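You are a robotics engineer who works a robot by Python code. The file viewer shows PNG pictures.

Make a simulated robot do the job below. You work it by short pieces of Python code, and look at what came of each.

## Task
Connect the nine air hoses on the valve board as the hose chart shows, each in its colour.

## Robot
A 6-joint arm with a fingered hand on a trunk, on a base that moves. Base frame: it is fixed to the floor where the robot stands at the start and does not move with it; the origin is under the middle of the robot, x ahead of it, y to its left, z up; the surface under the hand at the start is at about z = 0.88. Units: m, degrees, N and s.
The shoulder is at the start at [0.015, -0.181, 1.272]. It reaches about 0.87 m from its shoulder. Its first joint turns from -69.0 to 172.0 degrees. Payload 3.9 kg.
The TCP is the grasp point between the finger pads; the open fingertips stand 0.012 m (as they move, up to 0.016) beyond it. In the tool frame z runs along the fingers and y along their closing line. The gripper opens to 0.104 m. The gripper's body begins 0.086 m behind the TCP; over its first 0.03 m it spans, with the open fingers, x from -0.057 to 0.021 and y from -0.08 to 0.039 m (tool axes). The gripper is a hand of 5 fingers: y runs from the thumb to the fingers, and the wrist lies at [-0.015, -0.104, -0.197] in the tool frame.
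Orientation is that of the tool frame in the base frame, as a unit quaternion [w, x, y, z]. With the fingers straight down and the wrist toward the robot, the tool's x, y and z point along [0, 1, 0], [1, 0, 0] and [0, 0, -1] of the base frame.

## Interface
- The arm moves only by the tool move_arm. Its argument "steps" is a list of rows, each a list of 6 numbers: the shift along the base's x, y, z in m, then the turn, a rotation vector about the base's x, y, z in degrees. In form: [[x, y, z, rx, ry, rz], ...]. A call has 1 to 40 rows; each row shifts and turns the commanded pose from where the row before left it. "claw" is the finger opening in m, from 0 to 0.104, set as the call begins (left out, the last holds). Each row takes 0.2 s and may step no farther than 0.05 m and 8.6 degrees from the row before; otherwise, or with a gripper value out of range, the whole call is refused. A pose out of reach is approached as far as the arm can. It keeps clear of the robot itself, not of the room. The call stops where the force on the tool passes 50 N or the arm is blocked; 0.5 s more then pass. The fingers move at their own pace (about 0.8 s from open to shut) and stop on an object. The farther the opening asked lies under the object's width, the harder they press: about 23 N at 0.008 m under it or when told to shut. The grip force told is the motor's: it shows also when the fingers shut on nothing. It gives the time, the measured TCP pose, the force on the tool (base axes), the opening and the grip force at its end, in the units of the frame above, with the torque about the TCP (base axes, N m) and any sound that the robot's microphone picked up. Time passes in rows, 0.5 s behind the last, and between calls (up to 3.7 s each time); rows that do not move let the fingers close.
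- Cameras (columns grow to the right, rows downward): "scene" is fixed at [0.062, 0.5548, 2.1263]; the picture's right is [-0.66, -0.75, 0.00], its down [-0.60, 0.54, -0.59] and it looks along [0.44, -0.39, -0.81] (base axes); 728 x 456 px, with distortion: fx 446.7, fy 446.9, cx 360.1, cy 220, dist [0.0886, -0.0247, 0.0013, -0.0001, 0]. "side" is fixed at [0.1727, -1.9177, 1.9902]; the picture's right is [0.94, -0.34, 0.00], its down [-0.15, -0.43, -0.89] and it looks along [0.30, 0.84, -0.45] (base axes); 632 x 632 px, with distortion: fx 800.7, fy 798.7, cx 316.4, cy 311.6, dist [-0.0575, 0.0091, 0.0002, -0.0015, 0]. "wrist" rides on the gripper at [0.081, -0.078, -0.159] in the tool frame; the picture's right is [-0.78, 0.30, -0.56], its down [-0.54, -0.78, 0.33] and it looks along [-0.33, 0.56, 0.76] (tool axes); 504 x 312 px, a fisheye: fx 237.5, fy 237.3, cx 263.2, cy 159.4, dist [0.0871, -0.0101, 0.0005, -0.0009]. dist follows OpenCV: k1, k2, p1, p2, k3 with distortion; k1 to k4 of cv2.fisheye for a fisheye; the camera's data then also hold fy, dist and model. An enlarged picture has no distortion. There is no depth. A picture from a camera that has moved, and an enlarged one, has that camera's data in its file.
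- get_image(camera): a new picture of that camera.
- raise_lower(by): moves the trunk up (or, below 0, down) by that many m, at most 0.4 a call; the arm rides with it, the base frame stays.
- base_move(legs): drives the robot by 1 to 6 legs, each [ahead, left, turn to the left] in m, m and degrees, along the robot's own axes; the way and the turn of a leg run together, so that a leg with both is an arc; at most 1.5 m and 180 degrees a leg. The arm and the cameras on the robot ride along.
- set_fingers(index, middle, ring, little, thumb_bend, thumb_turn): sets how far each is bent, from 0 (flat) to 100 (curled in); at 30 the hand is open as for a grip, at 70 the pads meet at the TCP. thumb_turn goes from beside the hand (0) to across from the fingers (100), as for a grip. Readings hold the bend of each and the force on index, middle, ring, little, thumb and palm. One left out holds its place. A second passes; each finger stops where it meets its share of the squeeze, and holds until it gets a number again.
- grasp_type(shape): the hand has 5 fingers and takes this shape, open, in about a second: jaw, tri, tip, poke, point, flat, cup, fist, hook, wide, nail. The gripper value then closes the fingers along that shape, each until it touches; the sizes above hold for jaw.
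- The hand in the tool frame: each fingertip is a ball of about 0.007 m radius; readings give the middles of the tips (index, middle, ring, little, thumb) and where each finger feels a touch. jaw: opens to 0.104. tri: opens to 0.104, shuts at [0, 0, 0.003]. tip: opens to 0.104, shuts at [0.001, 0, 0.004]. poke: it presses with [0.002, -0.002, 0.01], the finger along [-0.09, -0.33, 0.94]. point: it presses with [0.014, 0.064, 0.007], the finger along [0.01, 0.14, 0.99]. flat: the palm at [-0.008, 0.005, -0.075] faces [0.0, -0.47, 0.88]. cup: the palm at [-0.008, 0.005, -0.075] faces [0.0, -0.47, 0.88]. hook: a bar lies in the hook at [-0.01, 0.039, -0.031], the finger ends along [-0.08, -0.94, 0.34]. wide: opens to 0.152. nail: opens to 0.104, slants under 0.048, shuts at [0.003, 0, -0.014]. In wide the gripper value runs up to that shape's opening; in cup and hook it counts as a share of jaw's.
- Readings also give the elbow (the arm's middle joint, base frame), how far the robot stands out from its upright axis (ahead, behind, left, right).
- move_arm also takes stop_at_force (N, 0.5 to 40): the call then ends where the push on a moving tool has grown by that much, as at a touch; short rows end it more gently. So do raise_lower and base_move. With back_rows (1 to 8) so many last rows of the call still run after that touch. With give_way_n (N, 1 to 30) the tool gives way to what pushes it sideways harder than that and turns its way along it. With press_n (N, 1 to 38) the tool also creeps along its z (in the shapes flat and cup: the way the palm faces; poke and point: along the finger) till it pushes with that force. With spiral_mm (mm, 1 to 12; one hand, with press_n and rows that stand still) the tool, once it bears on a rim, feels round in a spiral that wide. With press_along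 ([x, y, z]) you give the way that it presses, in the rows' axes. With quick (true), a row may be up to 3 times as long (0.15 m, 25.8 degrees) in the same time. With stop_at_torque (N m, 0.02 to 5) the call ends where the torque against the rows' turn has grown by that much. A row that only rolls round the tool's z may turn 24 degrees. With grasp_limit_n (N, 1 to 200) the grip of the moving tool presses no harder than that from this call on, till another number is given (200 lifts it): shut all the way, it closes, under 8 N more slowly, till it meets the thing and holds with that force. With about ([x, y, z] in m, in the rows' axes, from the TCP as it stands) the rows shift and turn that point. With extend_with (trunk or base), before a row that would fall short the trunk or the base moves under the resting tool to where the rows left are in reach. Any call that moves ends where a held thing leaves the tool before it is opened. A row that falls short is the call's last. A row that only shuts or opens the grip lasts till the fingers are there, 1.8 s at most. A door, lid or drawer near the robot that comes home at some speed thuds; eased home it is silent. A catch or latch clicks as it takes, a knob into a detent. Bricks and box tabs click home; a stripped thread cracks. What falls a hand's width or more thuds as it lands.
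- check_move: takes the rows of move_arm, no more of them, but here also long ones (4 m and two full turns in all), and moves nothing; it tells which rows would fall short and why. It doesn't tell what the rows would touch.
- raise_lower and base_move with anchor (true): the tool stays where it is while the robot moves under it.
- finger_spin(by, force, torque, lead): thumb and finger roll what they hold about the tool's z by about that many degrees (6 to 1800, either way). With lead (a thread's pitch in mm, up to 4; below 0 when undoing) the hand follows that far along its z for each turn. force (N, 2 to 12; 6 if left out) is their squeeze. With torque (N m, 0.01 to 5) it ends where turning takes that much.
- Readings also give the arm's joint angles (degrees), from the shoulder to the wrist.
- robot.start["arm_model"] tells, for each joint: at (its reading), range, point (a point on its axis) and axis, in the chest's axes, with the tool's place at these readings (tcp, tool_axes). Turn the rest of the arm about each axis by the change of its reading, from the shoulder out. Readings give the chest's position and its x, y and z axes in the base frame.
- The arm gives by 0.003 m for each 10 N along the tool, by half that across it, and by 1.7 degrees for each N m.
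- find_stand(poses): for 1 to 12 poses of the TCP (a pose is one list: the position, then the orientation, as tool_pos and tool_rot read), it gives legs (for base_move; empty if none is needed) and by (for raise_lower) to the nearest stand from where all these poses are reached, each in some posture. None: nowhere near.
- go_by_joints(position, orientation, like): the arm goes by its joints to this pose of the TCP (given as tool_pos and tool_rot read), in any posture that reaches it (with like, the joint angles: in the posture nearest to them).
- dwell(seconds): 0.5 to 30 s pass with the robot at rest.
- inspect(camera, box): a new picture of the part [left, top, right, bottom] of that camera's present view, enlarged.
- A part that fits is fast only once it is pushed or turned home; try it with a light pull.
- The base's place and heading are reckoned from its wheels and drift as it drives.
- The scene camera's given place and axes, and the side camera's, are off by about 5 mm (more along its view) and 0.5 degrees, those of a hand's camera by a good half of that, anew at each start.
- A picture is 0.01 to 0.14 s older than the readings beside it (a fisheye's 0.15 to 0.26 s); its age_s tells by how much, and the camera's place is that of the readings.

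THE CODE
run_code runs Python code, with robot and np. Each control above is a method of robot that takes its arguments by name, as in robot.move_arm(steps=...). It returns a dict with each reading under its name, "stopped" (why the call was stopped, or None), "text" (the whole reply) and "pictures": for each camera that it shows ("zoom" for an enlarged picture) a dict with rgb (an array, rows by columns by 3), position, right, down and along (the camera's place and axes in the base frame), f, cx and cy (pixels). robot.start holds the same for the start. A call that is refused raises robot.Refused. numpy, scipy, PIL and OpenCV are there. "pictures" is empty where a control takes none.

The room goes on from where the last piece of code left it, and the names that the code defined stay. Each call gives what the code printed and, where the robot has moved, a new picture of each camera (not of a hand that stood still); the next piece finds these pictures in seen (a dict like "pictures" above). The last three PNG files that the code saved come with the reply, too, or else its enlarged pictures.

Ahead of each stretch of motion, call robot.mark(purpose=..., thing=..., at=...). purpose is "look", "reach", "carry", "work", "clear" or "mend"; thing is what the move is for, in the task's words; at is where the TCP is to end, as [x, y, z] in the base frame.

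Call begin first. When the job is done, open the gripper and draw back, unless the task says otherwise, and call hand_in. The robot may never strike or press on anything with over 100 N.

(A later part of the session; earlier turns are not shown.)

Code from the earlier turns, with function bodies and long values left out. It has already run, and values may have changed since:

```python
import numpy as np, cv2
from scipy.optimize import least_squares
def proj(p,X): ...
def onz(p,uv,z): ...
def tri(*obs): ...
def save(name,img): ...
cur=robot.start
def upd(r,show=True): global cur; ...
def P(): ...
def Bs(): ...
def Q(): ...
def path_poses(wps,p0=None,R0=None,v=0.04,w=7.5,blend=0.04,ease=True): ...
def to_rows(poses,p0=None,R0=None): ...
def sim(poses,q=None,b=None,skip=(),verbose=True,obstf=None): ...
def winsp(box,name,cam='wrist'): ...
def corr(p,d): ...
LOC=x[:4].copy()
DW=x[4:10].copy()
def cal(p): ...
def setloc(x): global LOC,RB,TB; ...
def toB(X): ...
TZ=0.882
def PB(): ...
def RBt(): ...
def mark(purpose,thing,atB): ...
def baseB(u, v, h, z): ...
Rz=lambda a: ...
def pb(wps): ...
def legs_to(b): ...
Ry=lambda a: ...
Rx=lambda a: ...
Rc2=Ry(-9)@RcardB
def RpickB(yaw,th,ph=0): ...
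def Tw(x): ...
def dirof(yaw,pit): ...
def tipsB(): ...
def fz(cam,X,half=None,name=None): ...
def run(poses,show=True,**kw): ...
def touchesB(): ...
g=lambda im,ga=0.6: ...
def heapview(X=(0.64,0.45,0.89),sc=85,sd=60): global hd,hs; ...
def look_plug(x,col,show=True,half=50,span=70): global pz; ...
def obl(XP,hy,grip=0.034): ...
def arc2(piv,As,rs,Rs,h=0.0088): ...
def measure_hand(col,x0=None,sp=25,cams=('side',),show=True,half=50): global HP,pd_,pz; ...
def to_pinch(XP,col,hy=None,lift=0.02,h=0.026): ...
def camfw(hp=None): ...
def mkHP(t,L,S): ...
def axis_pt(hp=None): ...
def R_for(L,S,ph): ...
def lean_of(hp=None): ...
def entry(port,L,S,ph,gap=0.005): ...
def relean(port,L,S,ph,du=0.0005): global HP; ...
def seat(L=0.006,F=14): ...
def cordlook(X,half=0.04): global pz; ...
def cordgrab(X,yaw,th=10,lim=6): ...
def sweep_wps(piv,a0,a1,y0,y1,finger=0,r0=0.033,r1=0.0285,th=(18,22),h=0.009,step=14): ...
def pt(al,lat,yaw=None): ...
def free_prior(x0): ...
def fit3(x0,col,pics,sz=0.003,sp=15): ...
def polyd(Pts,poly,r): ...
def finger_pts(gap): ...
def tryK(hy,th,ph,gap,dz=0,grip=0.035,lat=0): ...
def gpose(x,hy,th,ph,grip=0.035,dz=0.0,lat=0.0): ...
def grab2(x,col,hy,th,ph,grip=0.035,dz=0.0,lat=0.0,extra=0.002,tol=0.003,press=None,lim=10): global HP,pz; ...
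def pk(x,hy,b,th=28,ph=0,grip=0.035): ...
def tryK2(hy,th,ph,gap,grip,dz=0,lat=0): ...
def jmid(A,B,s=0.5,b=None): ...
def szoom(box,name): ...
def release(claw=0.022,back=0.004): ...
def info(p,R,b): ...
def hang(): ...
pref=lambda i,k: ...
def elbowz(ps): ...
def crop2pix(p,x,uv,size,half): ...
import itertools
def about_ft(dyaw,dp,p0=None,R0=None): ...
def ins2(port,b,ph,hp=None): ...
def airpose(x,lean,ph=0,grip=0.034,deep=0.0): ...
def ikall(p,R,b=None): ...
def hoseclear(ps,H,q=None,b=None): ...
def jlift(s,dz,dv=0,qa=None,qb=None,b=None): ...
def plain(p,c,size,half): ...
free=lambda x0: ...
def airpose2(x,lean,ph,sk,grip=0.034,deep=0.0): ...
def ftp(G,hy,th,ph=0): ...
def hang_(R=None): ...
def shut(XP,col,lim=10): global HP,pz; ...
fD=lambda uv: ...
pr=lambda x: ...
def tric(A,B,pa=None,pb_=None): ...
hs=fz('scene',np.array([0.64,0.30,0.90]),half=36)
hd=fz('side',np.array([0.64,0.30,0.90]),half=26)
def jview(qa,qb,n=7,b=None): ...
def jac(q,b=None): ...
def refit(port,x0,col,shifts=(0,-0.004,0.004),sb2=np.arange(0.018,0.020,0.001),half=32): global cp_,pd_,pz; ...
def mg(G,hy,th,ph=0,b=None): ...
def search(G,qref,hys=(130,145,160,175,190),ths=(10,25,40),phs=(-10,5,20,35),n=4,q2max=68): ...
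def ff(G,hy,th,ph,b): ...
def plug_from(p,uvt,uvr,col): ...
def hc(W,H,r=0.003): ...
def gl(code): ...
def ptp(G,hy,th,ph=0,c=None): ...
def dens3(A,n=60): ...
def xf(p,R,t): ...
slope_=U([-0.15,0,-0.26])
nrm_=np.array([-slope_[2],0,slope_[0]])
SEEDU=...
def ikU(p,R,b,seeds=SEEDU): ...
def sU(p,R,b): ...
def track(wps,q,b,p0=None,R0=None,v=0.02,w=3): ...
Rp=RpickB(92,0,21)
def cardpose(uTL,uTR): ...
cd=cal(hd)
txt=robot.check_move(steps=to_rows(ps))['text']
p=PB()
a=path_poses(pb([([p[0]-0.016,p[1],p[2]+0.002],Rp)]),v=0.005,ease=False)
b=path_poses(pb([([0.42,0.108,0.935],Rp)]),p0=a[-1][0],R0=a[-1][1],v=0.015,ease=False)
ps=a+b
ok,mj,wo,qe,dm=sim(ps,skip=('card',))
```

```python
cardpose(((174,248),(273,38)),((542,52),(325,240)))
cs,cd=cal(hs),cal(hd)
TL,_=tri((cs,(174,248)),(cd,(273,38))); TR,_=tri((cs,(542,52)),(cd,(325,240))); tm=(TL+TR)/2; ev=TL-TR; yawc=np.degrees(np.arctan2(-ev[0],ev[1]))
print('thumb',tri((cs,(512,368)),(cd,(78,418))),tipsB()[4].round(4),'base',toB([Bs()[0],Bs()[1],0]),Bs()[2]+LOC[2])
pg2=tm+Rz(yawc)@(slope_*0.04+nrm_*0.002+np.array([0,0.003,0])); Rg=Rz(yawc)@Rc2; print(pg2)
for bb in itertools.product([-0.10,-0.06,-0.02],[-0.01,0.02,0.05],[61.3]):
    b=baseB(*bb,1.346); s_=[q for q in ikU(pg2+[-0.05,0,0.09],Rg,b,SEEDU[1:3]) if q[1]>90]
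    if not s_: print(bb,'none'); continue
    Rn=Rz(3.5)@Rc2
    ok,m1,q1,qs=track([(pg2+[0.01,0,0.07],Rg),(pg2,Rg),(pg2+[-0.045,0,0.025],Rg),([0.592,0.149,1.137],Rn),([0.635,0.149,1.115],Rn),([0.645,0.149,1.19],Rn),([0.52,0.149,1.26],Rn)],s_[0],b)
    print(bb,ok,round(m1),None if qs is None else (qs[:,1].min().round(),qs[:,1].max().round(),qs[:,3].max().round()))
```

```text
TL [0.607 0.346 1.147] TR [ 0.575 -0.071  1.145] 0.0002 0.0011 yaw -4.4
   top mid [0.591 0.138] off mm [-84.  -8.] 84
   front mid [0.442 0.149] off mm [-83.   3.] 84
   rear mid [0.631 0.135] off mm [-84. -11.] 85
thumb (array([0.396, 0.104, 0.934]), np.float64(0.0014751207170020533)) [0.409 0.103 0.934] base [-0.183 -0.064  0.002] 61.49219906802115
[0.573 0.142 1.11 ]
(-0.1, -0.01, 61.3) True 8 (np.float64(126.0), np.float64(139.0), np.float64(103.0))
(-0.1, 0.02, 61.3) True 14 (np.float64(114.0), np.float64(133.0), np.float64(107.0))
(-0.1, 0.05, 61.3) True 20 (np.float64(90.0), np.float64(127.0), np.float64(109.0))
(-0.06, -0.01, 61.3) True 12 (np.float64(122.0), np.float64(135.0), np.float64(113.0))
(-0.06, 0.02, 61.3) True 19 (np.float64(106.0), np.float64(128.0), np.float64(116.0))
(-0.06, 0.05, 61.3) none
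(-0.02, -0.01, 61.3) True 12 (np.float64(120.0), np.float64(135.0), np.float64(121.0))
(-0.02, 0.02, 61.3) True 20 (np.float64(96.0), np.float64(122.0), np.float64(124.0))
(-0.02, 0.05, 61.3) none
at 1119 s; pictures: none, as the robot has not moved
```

```python
mark('mend','tent card that the hoses pushed back out',pg2)
r=upd(robot.raise_lower(by=0.245)); print(PB(),Q(),Bs())
if PB()[2]>1.165:
    bN=baseB(-0.085,0.028,Bs()[2]+LOC[2],Bs()[3]); r=upd(robot.base_move(legs=legs_to(bN))); print(PB(),Q(),toB([Bs()[0],Bs()[1],0]),Bs()[2]+LOC[2])
heapview((0.60,0.14,0.98),sc=130,sd=90)
pw=winsp([0,0,504,312],'k3'); pw['loc']=LOC.copy(); save('c.png',g(pw['rgb'],0.8))
print(pw['rgb'].shape,[np.round(proj(cal(pw),X_),1) for X_ in (TL,TR,tm+Rz(yawc)@np.array([-0.15,0.21,-0.263]))])
```

```text
t 1122.5 p [0.4202, 0.0636, 1.1749] F [0.2, -0.3, 0.2] T [0.02, 0.0, -0.02] gap 0.0033 grip 0.0 q [-23.5, 133.0, 0.0, 109.0, 104.4, -52.4, 88.1] | stop: None []
[0.419 0.104 1.177] [-23.5 133.    0.  109.  104.4 -52.4  88.1] [-0.1941, -0.0532, 56.7, 1.3475]
t 1124.1 p [0.5228, 0.1436, 1.1786] F [0.8, -0.6, -0.6] T [0.01, -0.02, 0.02] gap 0.0033 grip 0.0 q [-23.2, 133.1, 0.0, 109.0, 104.9, -52.6, 87.7] | stop: None []
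[0.515 0.192 1.181] [-23.2 133.1   0.  109.  104.9 -52.6  87.7] [-0.08   0.026  0.002] 61.19219906802115
(504, 504, 3) [array([199.8, 175.9]), array([327.2, 300.5]), array([167.7, 250.8])]
at 1124 s; pictures: scene, wrist, side, a.png, b.png, c.png
```

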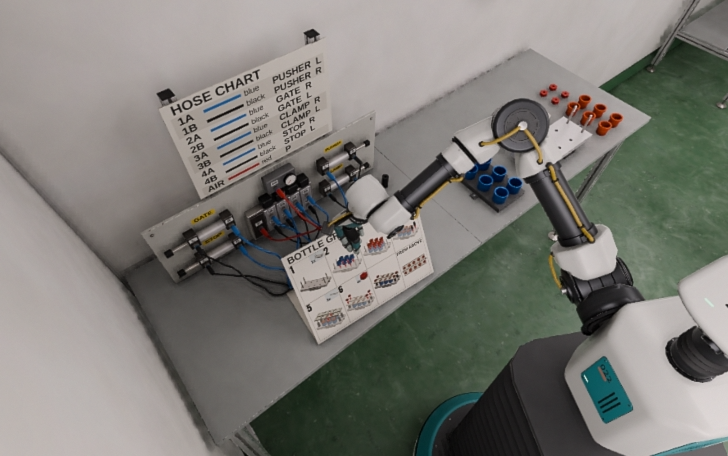

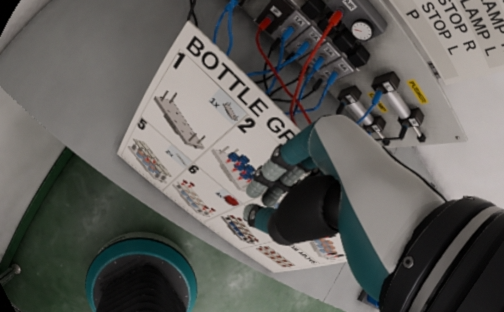

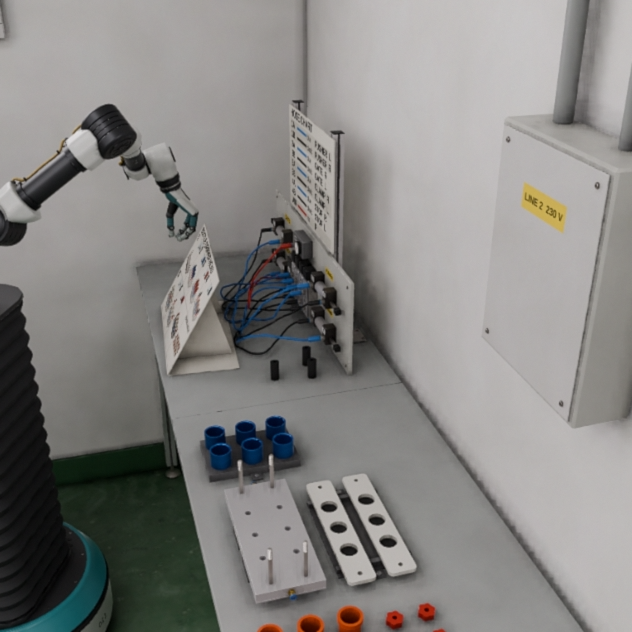

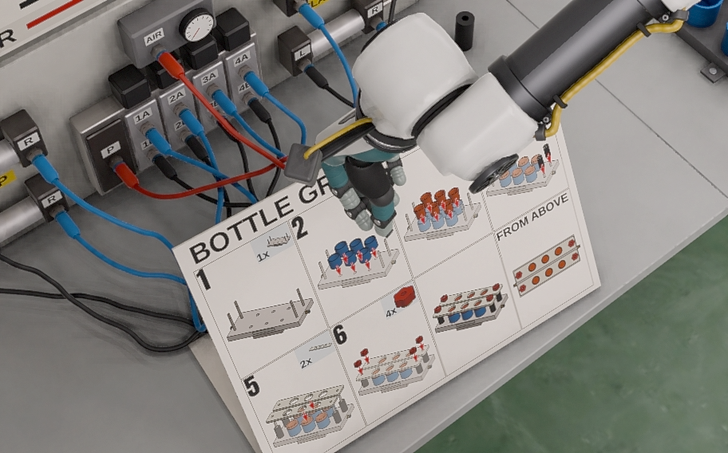

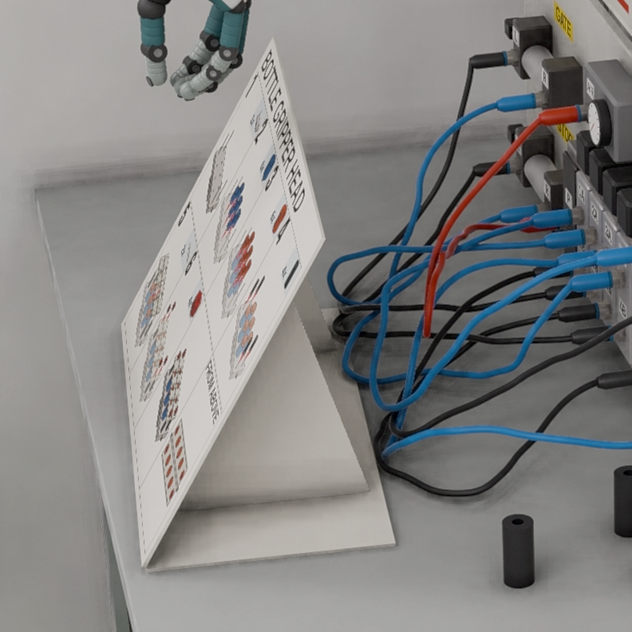

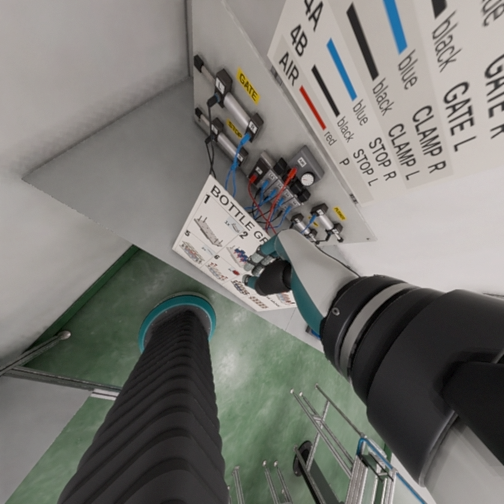

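```python
pw=winsp([90,5,250,175],'k4'); pw['loc']=LOC.copy(); cw=cal(pw); save('a.png',g(pw['rgb'],0.8))
BLc=TL+Rz(yawc)@np.array([-0.15,0,-0.263]); print([np.round(proj(cw,X_),1) for X_ in (TL,BLc)],BLc)
```

```text
[array([289.9, 118.6]), array([144.9, 459.1])] [0.457 0.358 0.884]
at 1124 s; pictures: a.png
```

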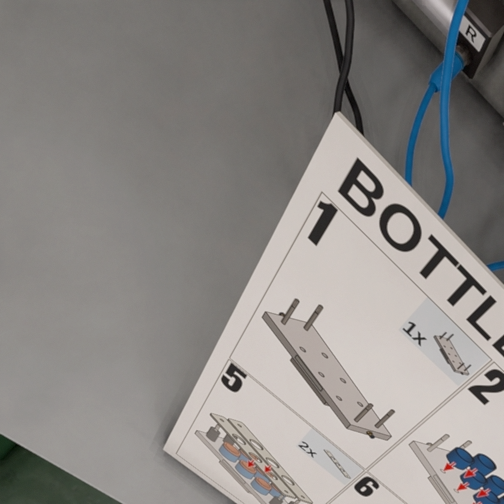

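```python
obs_=[(pw,TL,(337,113)),(pw,BLc,(163,449))]
for p_,X_,uv in obs_: print((onz(cal(p_),uv,X_[2])-X_).round(4))
cs,cd=cal(hs),cal(hd); print('thumb',tri((cs,(386,230)),(cd,(156,77))),tipsB()[4].round(4))
p0_=P(); pb0=PB(); L0=LOC.copy()
def mk_(x_):
    L=L0.copy(); L[2]+=x_[2]; t_=pb0+[x_[0],x_[1],0]-Tw(L)[0]@p0_; L[0],L[1],L[3]=t_; return L
s_=least_squares(lambda x_:np.r_[np.concatenate([proj(xf(corr(p_,DW),*Tw(mk_(x_))),X_)-uv for p_,X_,uv in obs_])/2,x_[2]/1.0],np.zeros(3),x_scale=[0.001,0.001,0.2]); print(s_.x,s_.fun.round(1))
```

```text
[ 0.015 -0.01   0.   ]
[ 0.013 -0.005  0.   ]
thumb (array([0.49 , 0.196, 1.18 ]), np.float64(0.001320385032476421)) [0.504 0.192 1.182]
[-0.011  0.007  1.449] [-0.9  0.4  1.5 -0.7  1.4]
at 1124 s; pictures: none, as the robot has not moved
```

```python
setloc(mk_([-0.010,0.006,1.2])); print(PB(),hang_())
Rg=Rz(yawc+1.5)@Rc2
w=[([0.535,0.165,1.205],Rg),(pg2+[0.003,0,0.088],Rg),(pg2+[0.012,0,0.058],Rg),(pg2+[0.008,0,0.03],Rg),(pg2,Rg)]
a=path_poses(pb(w[:3]),v=0.025,w=3,blend=0.012); b=path_poses(pb(w[3:]),p0=a[-1][0],R0=a[-1][1],v=0.015,blend=0.008,ease=False)
ps=a+b; ok,mj,wo,qe,dm=sim(ps,skip=('card',)); txt=robot.check_move(steps=to_rows(ps))['text']; print(txt[:60])
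Rn=Rz(3.5)@Rc2
print(track([(pg2+[-0.045,0,0.025],Rg),([0.592,0.149,1.137],Rn),([0.635,0.149,1.115],Rn),([0.645,0.149,1.19],Rn),([0.52,0.149,1.26],Rn)],qe,Bs())[:3])
if ok and txt.startswith('every'):
    r=run(ps+ps[-1:],claw=0.045); print(PB(),pg2,touchesB())
    p2=fz('side',PB()); save('b.png',g(p2['rgb'],0.8))
```

```text
[0.505 0.198 1.181] [93.4  0.  21. ]
  sim 11 rows ok True margin 19 maxstep 5 q [-24. 113.   0. 102.  89. -58.  87.] {}
every row is in reach
fingertips at the last pose, as now be
(True, np.float64(18.4399799642255), array([ -1.574, 119.637,   0.   , 108.836, 101.44 , -74.744,  79.329]))
t 1126.8 p [0.5873, 0.0826, 1.105] F [-0.9, -0.3, -0.7] T [0.01, -0.04, -0.02] gap 0.0432 grip 0.0 q [-29.2, 118.0, 0.0, 100.1, 93.1, -54.3, 86.9] | stop: None ["joints allow a turn about the tool's z of: [60.0, -30.0]"]
[0.575 0.144 1.107] [0.573 0.142 1.11 ] []
at 1127 s; pictures: scene, wrist, side, b.png
```

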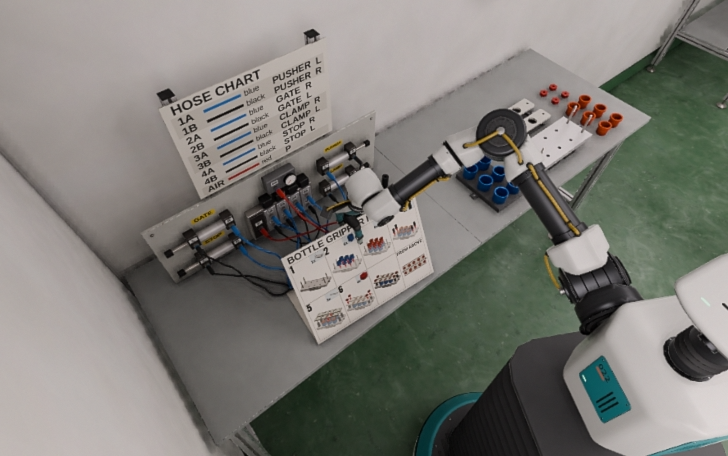

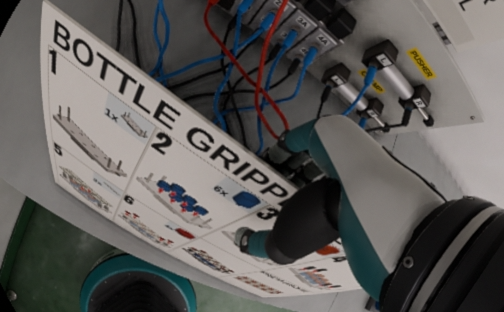

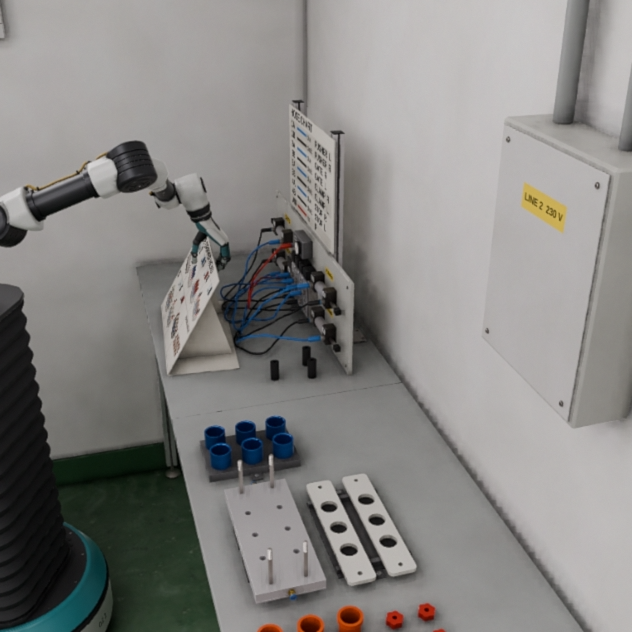

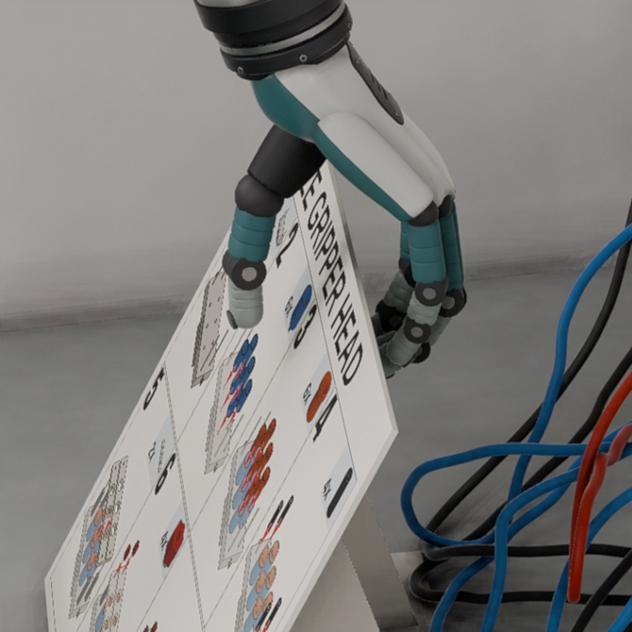

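```python
r=upd(robot.move_arm(steps=[[0]*6],claw=0.0,grasp_limit_n=200)); print(cur['finger forces'])
p=PB(); Rg2=RBt(); rr=np.hypot(0.131,p[2]-TZ); a0=np.degrees(np.arctan2(p[2]-TZ,0.131)); u0=p[0]-0.131
arc=[([u0+rr*np.cos(np.radians(a0+d_)),p[1]+0.0004*d_,TZ+rr*np.sin(np.radians(a0+d_))+0.001],Rg2) for d_ in (3.5,7,11)]
arc+=[(np.array(arc[-1][0])+[0.004,0,0.006],Rg2)]
ps=path_poses(pb(arc),v=0.008,w=2,blend=0.004); ok,mj,wo,qe,dm=sim(ps,skip=('card',))
if ok and sum(cur['finger forces'])>10:
    r=run(ps+ps[-1:]*2,stop_at_force=9); print(PB(),cur['finger forces'])
heapview((0.60,0.14,0.98),sc=130,sd=90); save('c.png',g(fz('side',np.array([0.66,0.12,0.92]),half=55)['rgb'],0.7))
```

```text
t 1128.7 p [0.5874, 0.0829, 1.1052] F [-0.9, 0.8, 0.8] T [-0.02, 0.12, 0.04] gap 0.0 grip 23.1 q [-29.1, 118.1, 0.0, 100.1, 93.2, -54.3, 86.8] | stop: None ['mean force: [0.03, -0.05, -0.09]', 'touch: [[0.0048, -0.0026, 0.0023], -, [-0.0279, -0.0036, 0.0016], [-0.0435, -0.0025, -0.0121], [-0.0009, -0.0054, 0.0036]]', "joints allow a turn about the tool's z of: [60.0, -30.0]"]
[10.4, 0.1, 1.8, 1.1, 12.8, 0.1]
  sim 9 rows ok True margin 33 maxstep 2 q [-15. 108.   0. 110.  85. -69.  92.] {}
t 1131.7 p [0.547, 0.092, 1.1333] F [0.0, 0.6, -2.8] T [0.01, -0.01, 0.0] gap 0.0 grip 23.3 q [-18.6, 113.4, 0.0, 110.0, 87.8, -64.6, 93.2] | stop: None ['mean force: [-0.09, 0.54, -2.98]', 'touch: [[0.0065, -0.0004, 0.0037], [-0.01, -0.0024, 0.0008], [-0.0258, -0.0055, 0.0002], -, [-0.0003, -0.0051, 0.0027]]', "joints allow a turn about the tool's z of: [60.0, -10.0]"]
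[0.534 0.149 1.136] [15.1, 3.2, 3.0, 0.1, 19.6, 0.1]
at 1132 s; pictures: scene, wrist, side, a.png, b.png, c.png
```

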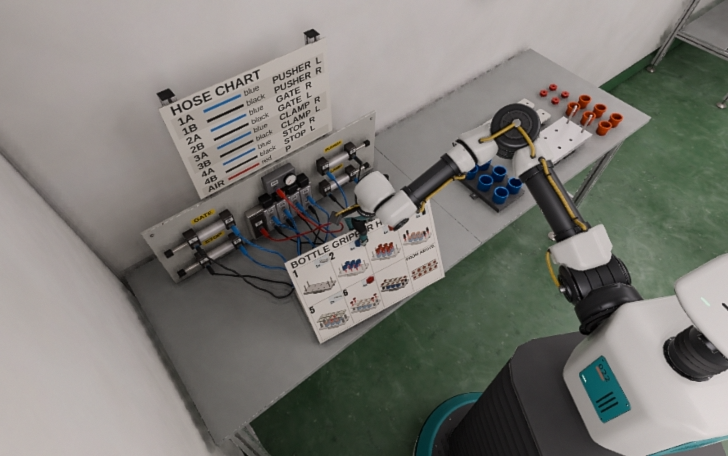

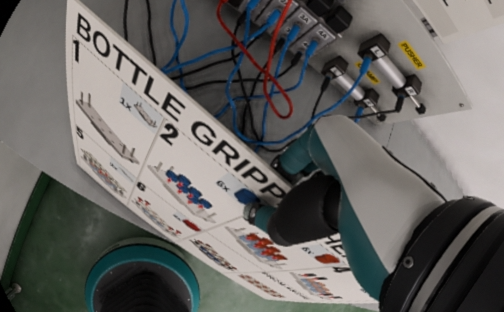

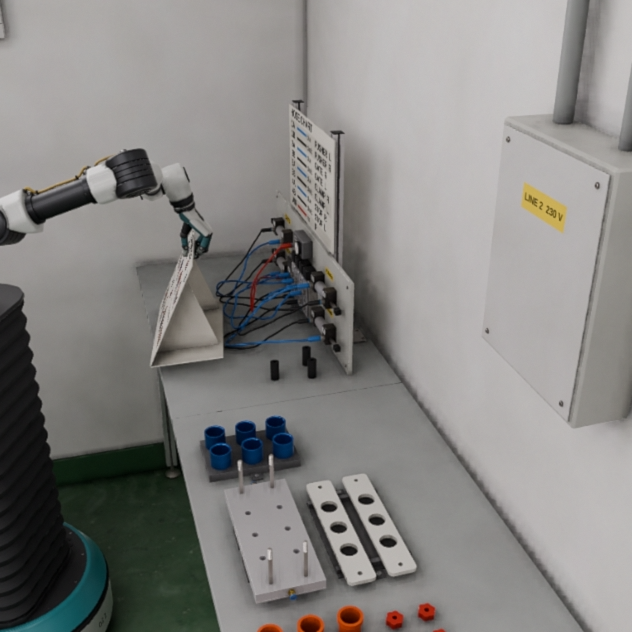

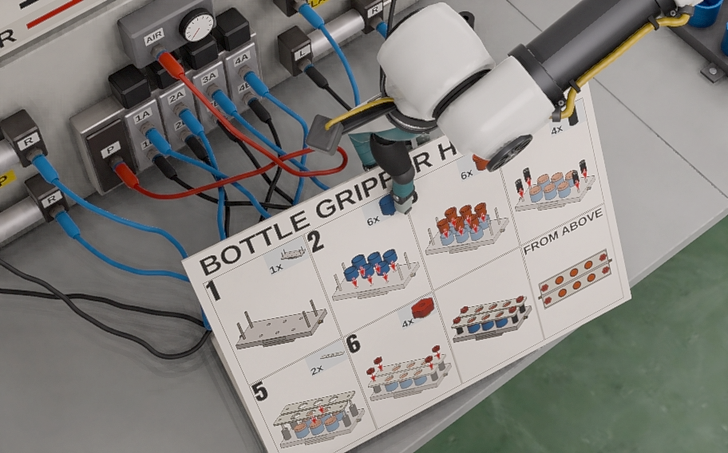

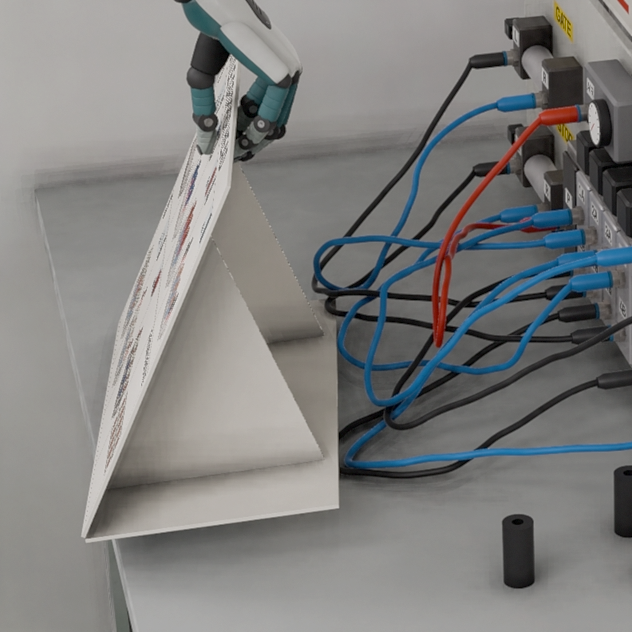

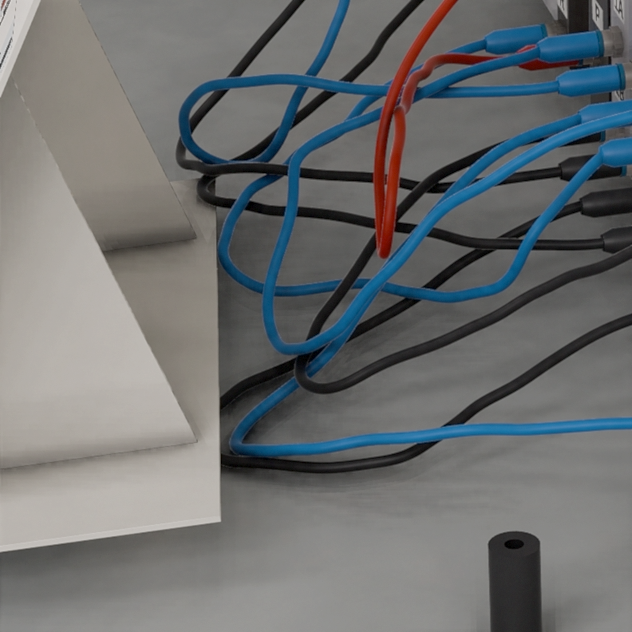

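```python
cs,cd=cal(hs),cal(hd)
BR,e=tri((cs,(631,298)),(cd,(85,540))); print('BR',BR.round(4),round(e,4))
TLh,e=tri((cs,(182,260)),(cd,(236,52))); print('TL',TLh.round(4),round(e,4))
def cardmodel(x_):
    R_=Rz(x_[3])@Ry(-x_[4])@Rx(x_[5]); L={'BR':[0,-0.21,0.002],'BL':[0,0.21,0.002],'RR':[0.19,-0.21,0.003],'RL':[0.19,0.21,0.003],'TL':[0.15,0.21,0.264],'TR':[0.15,-0.21,0.264],'G':[0.131,0.003,0.228],'C':[0.107,0,0.09]}
    return {k:x_[:3]+R_@np.array(v_) for k,v_ in L.items()}
def fitcard(ob,x0_):
    s_=least_squares(lambda x_:np.concatenate([proj(p_,cardmodel(x_)[k])-uv for p_,k,uv in ob]),x0_,x_scale=[0.01]*3+[1]*3); print('front mid',s_.x[:3].round(4),'yaw %.1f tilt %.1f roll %.1f'%tuple(s_.x[3:]),'res',np.abs(s_.fun).max().round(1)); print({k:v_.round(3).tolist() for k,v_ in cardmodel(s_.x).items()}); return s_.x
xc=fitcard([(cs,'BR',(631,298)),(cd,'BR',(85,540)),(cs,'TL',(182,260)),(cd,'RR',(338,507)),(cd,'TR',(231,188))],np.array([0.43,0.15,0.89,-8,8,0.]))
print(PB(),hang_())
```

```text
BR [ 0.384 -0.059  0.918] 0.0011
TL [0.583 0.347 1.142] 0.0101
front mid [0.42  0.147 0.901] yaw -9.5 tilt 4.9 roll -4.0 res 1.2
{'BR': [0.384, -0.059, 0.917], 'BL': [0.456, 0.354, 0.888], 'RR': [0.571, -0.09, 0.934], 'RL': [0.642, 0.323, 0.905], 'TL': [0.584, 0.351, 1.162], 'TR': [0.513, -0.062, 1.19], 'G': [0.533, 0.148, 1.138], 'C': [0.519, 0.137, 0.999]}
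[0.534 0.149 1.136] [87.2 -0.1 21.2]
at 1132 s; pictures: none, as the robot has not moved
```

```python
mark('carry','tent card, back to its place before the valve board',[0.635,0.149,1.115])
Rs=Rz(9)@RBt()
ps=path_poses(pb([([0.555,0.149,1.138],Rz(5)@RBt()),([0.592,0.149,1.137],Rs)]),v=0.009,w=1.5,blend=0.006); ok,mj,wo,qe,dm=sim(ps,skip=('card',)); txt=robot.check_move(steps=to_rows(ps))['text']; print(txt[:40])
if ok: r=run(ps+ps[-1:]*2,stop_at_force=5); print(PB(),cur['finger forces'])
heapview((0.60,0.14,0.98),sc=130,sd=90); save('c.png',g(fz('side',np.array([0.66,0.12,0.92]),half=55)['rgb'],0.7))
```

```text
sim 9 rows ok True margin 28 maxstep 3 q [-26. 119.   0.  95.  99. -54.  71.] {}
every row is in reach
fingertips at the 
t 1134.6 p [0.6042, 0.0849, 1.1336] F [-0.5, 0.1, -3.5] T [-0.06, 0.1, 0.02] gap 0.0 grip 23.1 q [-28.4, 121.4, 0.0, 95.1, 100.8, -52.6, 71.7] | stop: None ['mean force: [-0.62, -0.3, -3.45]', 'touch: [[0.0057, -0.0019, 0.0043], [-0.01, -0.0033, 0.001], [-0.0274, -0.0048, -0.0002], -, [-0.0001, -0.0047, 0.0034]]', "joints allow a turn about the tool's z of: [60.0, -40.0]"]
[0.592 0.148 1.136] [16.3, 3.4, 2.2, 0.0, 20.9, 0.0]
at 1135 s; pictures: scene, wrist, side, a.png, b.png, c.png
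```

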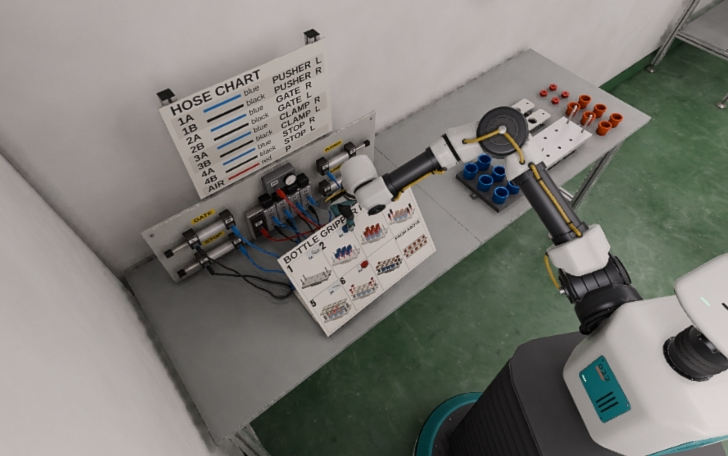

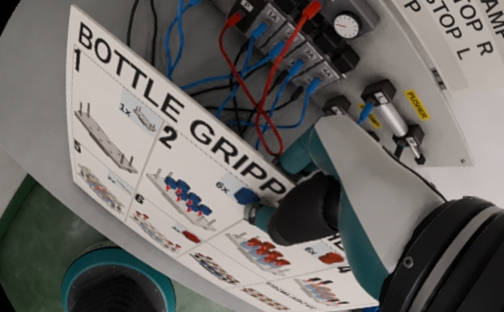

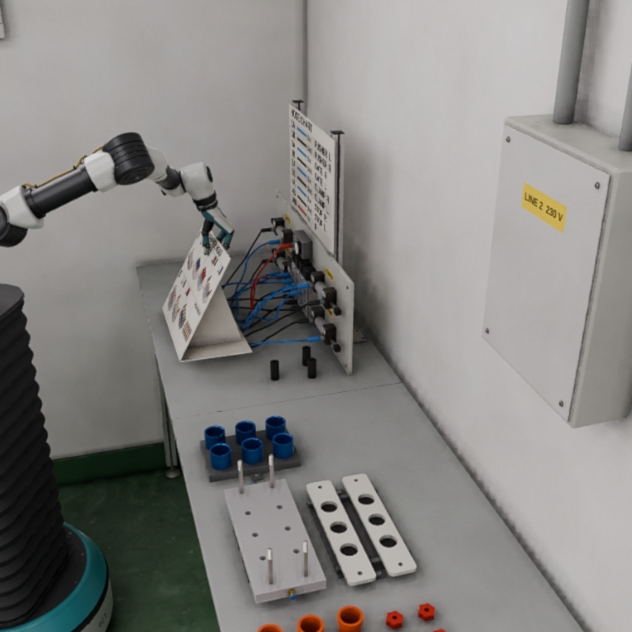

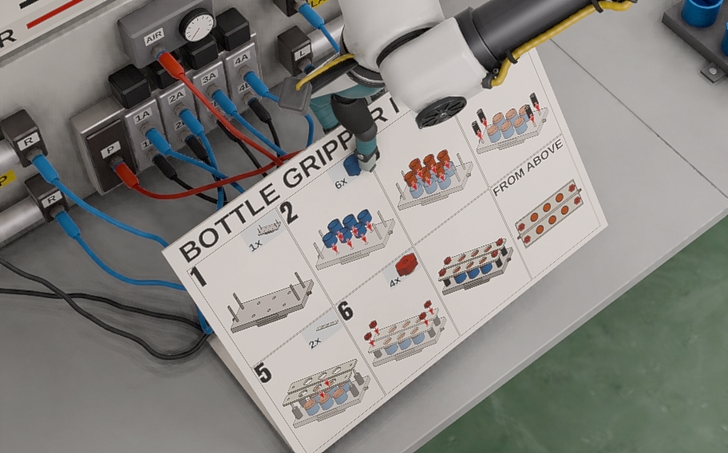

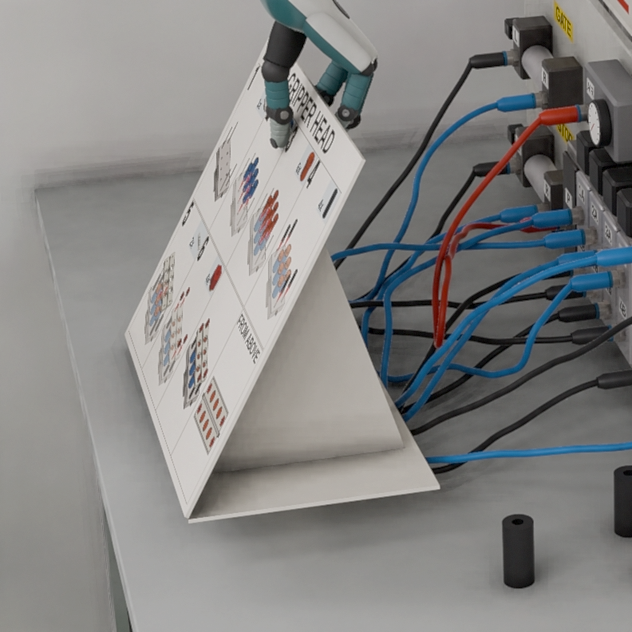

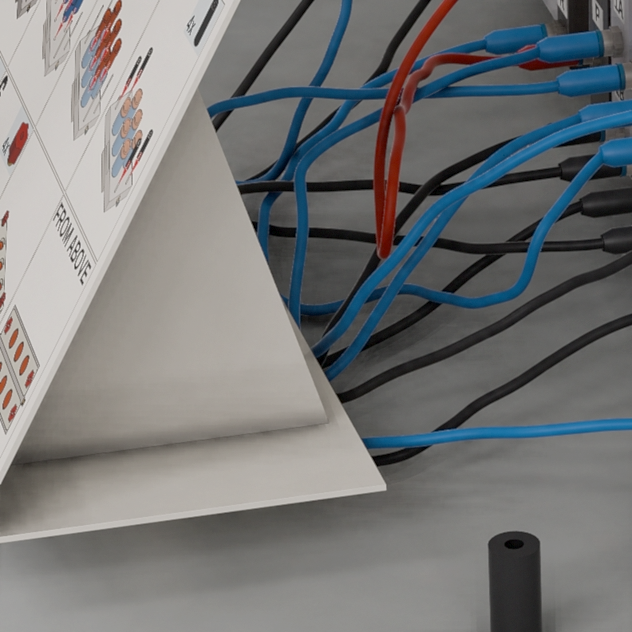

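```python
cs,cd=cal(hs),cal(hd)
xc=fitcard([(cs,'BR',(607,225)),(cd,'BR',(188,521)),(cs,'TL',(163,251)),(cd,'RR',(440,487)),(cd,'TR',(366,160)),(cd,'BL',(124,333))],xc)
pw=winsp([110,20,330,200],'k5'); save('a.png',g(pw['rgb'],0.7)); print(PB(),hang_())
```

```text
front mid [0.458 0.118 0.915] yaw 0.3 tilt -0.5 roll -6.3 res 1.7
{'BR': [0.459, -0.09, 0.94], 'BL': [0.456, 0.327, 0.894], 'RR': [0.649, -0.089, 0.939], 'RL': [0.646, 0.329, 0.893], 'TL': [0.608, 0.357, 1.153], 'TR': [0.611, -0.061, 1.199], 'G': [0.59, 0.147, 1.14], 'C': [0.565, 0.129, 1.004]}
[0.592 0.148 1.136] [96.   0.1 21.1]
at 1135 s; pictures: a.png
```

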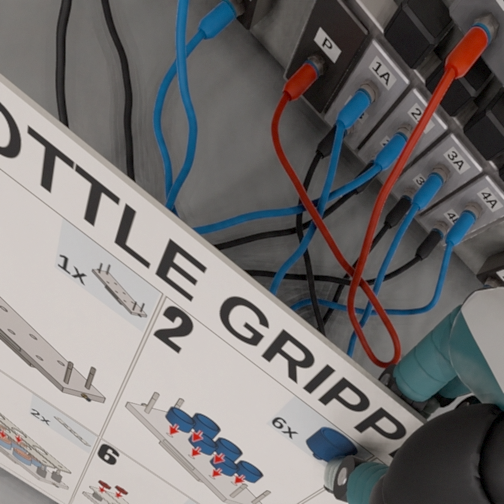

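```python
ps=path_poses(pb([([0.592,0.160,1.128],Rs),([0.587,0.155,1.121],Rs),([0.581,0.150,1.116],Rs)]),v=0.005,w=1.5,blend=0.003); ok,mj,wo,qe,dm=sim(ps,skip=('card',))
if ok: r=run(ps+ps[-1:]*2,stop_at_force=6); print(PB(),cur['finger forces'])
heapview((0.60,0.14,0.98),sc=130,sd=90); save('c.png',g(fz('side',np.array([0.62,0.05,0.92]),half=55)['rgb'],0.7))
```

```text
sim 8 rows ok True margin 25 maxstep 2 q [-27. 117.   0.  98.  95. -53.  75.] {}
t 1136.9 p [0.594, 0.088, 1.115] F [0.2, 0.5, -1.1] T [0.02, -0.02, -0.03] gap 0.0 grip 23.3 q [-29.2, 119.9, 0.0, 98.1, 96.9, -51.4, 75.4] | stop: None ['mean force: [0.44, -1.18, -0.62]', 'touch: [[0.0064, -0.001, 0.004], [-0.0096, -0.0022, 0.0008], [-0.0271, -0.0039, -0.0002], -, [-0.0003, -0.0045, 0.0031]]', "joints allow a turn about the tool's z of: [60.0, -40.0]"]
[0.581 0.15  1.117] [17.7, 2.8, 2.1, 0.0, 22.0, 0.1]
at 1137 s; pictures: scene, wrist, side, a.png, b.png, c.png
```

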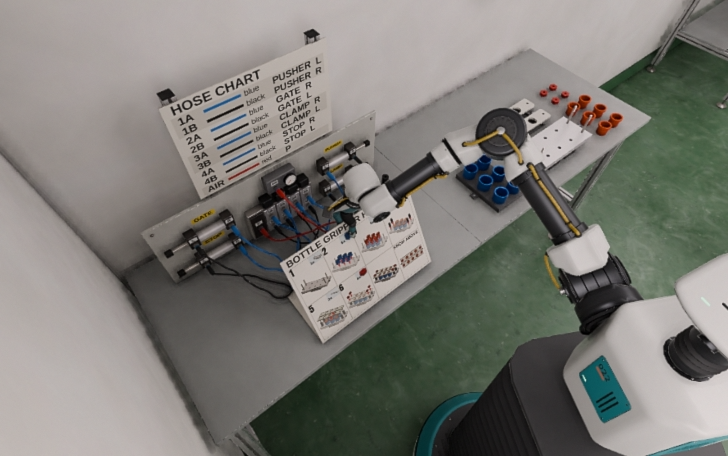

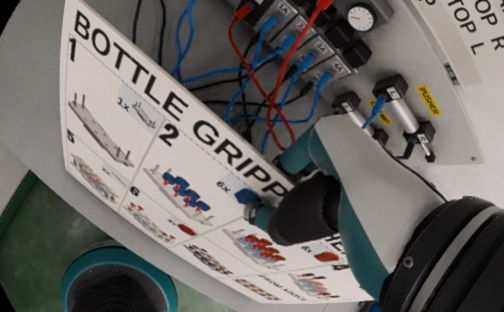

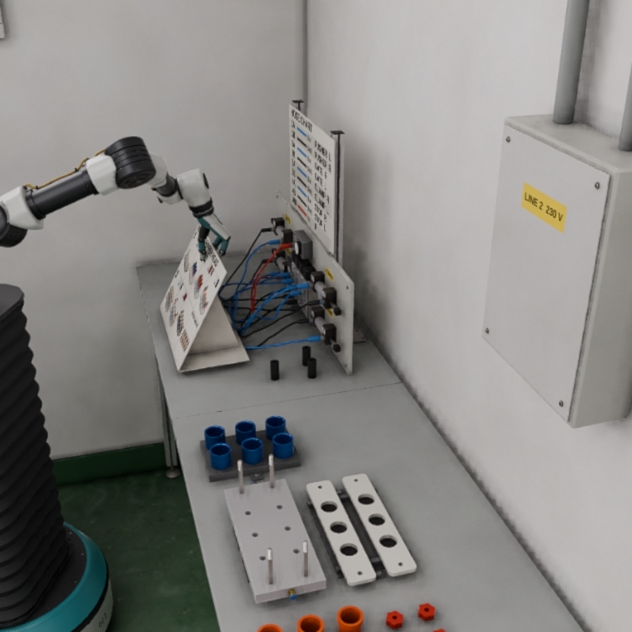

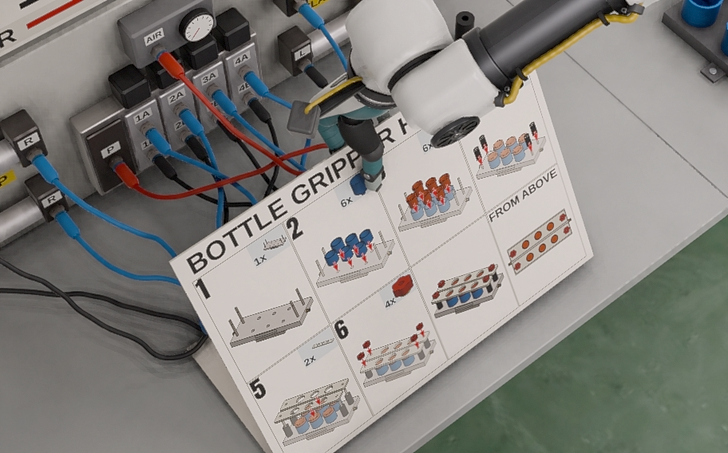

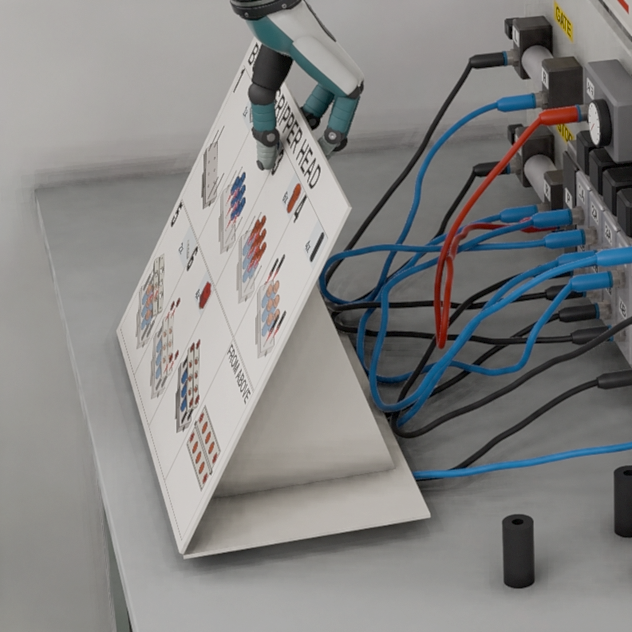

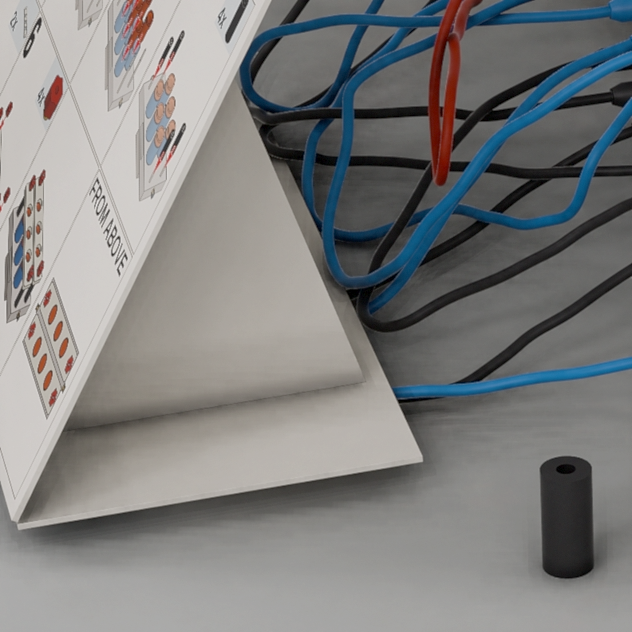

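```python
cs,cd=cal(hs),cal(hd)
xc=fitcard([(cs,'BR',(593,257)),(cd,'BR',(183,556)),(cs,'TL',(169,261)),(cd,'RR',(430,516)),(cd,'TR',(352,206)),(cd,'BL',(116,334))],xc)
p=PB(); Rp=RpickB(92,0,21)
for vv in (0.16,0.175,0.19):
    ok,m,q2,qs=track([(p+[0.008,0,0.03],Rs),(p+[0.010,0,0.058],Rs),(p+[-0.01,0,0.075],Rs),([0.48,vv,1.19],Rp),([0.412,vv,1.183],Rp),([0.51,vv,1.16],Rp)],Q(),Bs()); print(vv,ok,round(m),None if qs is None else (qs[:,1].min().round(),qs[:,1].max().round(),qs[:,3].max().round()))
```

```text
front mid [0.453 0.138 0.89 ] yaw 0.3 tilt 1.1 roll -2.0 res 2.0
{'BR': [0.454, -0.072, 0.9], 'BL': [0.452, 0.348, 0.885], 'RR': [0.644, -0.071, 0.904], 'RL': [0.642, 0.349, 0.889], 'TL': [0.597, 0.358, 1.149], 'TR': [0.599, -0.062, 1.164], 'G': [0.579, 0.15, 1.12], 'C': [0.558, 0.142, 0.982]}
0.16 True 12 (np.float64(103.0), np.float64(120.0), np.float64(132.0))
0.175 True 14 (np.float64(116.0), np.float64(120.0), np.float64(130.0))
0.19 True 16 (np.float64(119.0), np.float64(127.0), np.float64(128.0))
at 1137 s; pictures: none, as the robot has not moved
```

```python
mark('clear','let go of the tent card',[0.412,0.178,1.183])
upd(robot.move_arm(steps=[[0,0,-0.002,0,0,0]],claw=0.055))
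p=PB()
w=[(p+[0.004,0,0.03],Rs),(p+[0.005,0,0.06],Rs),(p+[-0.012,0,0.08],Rs),([0.49,0.175,1.198],Rp),([0.41,0.178,1.185],Rp)]
ps=path_poses(pb(w),v=0.022,w=3,blend=0.012); ok,mj,wo,qe,dm=sim(ps,skip=('card',)); txt=robot.check_move(steps=to_rows(ps))['text']; print(txt[:40])
if ok: r=run(ps); print(PB())
heapview((0.60,0.14,0.98),sc=130,sd=90); save('c.png',g(fz('side',np.array([0.62,0.05,0.92]),half=55)['rgb'],0.7))
```

```text
t 1137.5 p [0.5916, 0.0881, 1.1132] F [0.3, 0.9, -0.5] T [0.0, -0.03, 0.02] gap 0.0018 grip 0.0 q [-29.3, 119.6, 0.0, 98.2, 96.4, -51.4, 75.6] | stop: None ["joints allow a turn about the tool's z of: [60.0, -40.0]"]
  sim 13 rows ok True margin 12 maxstep 5 q [ -6. 120.   0. 132.  92. -68. 107.] {}
every row is in reach
fingertips at the 
t 1140.9 p [0.428, 0.131, 1.1831] F [0.2, -0.5, -0.5] T [-0.01, 0.01, 0.02] gap 0.0543 grip 0.1 q [-10.2, 125.7, 0.0, 130.3, 94.0, -63.4, 106.5] | stop: None ["joints allow a turn about the tool's z of: [20.0, -10.0]"]
[0.412 0.176 1.185]
at 1141 s; pictures: scene, wrist, side, a.png, b.png, c.png
```

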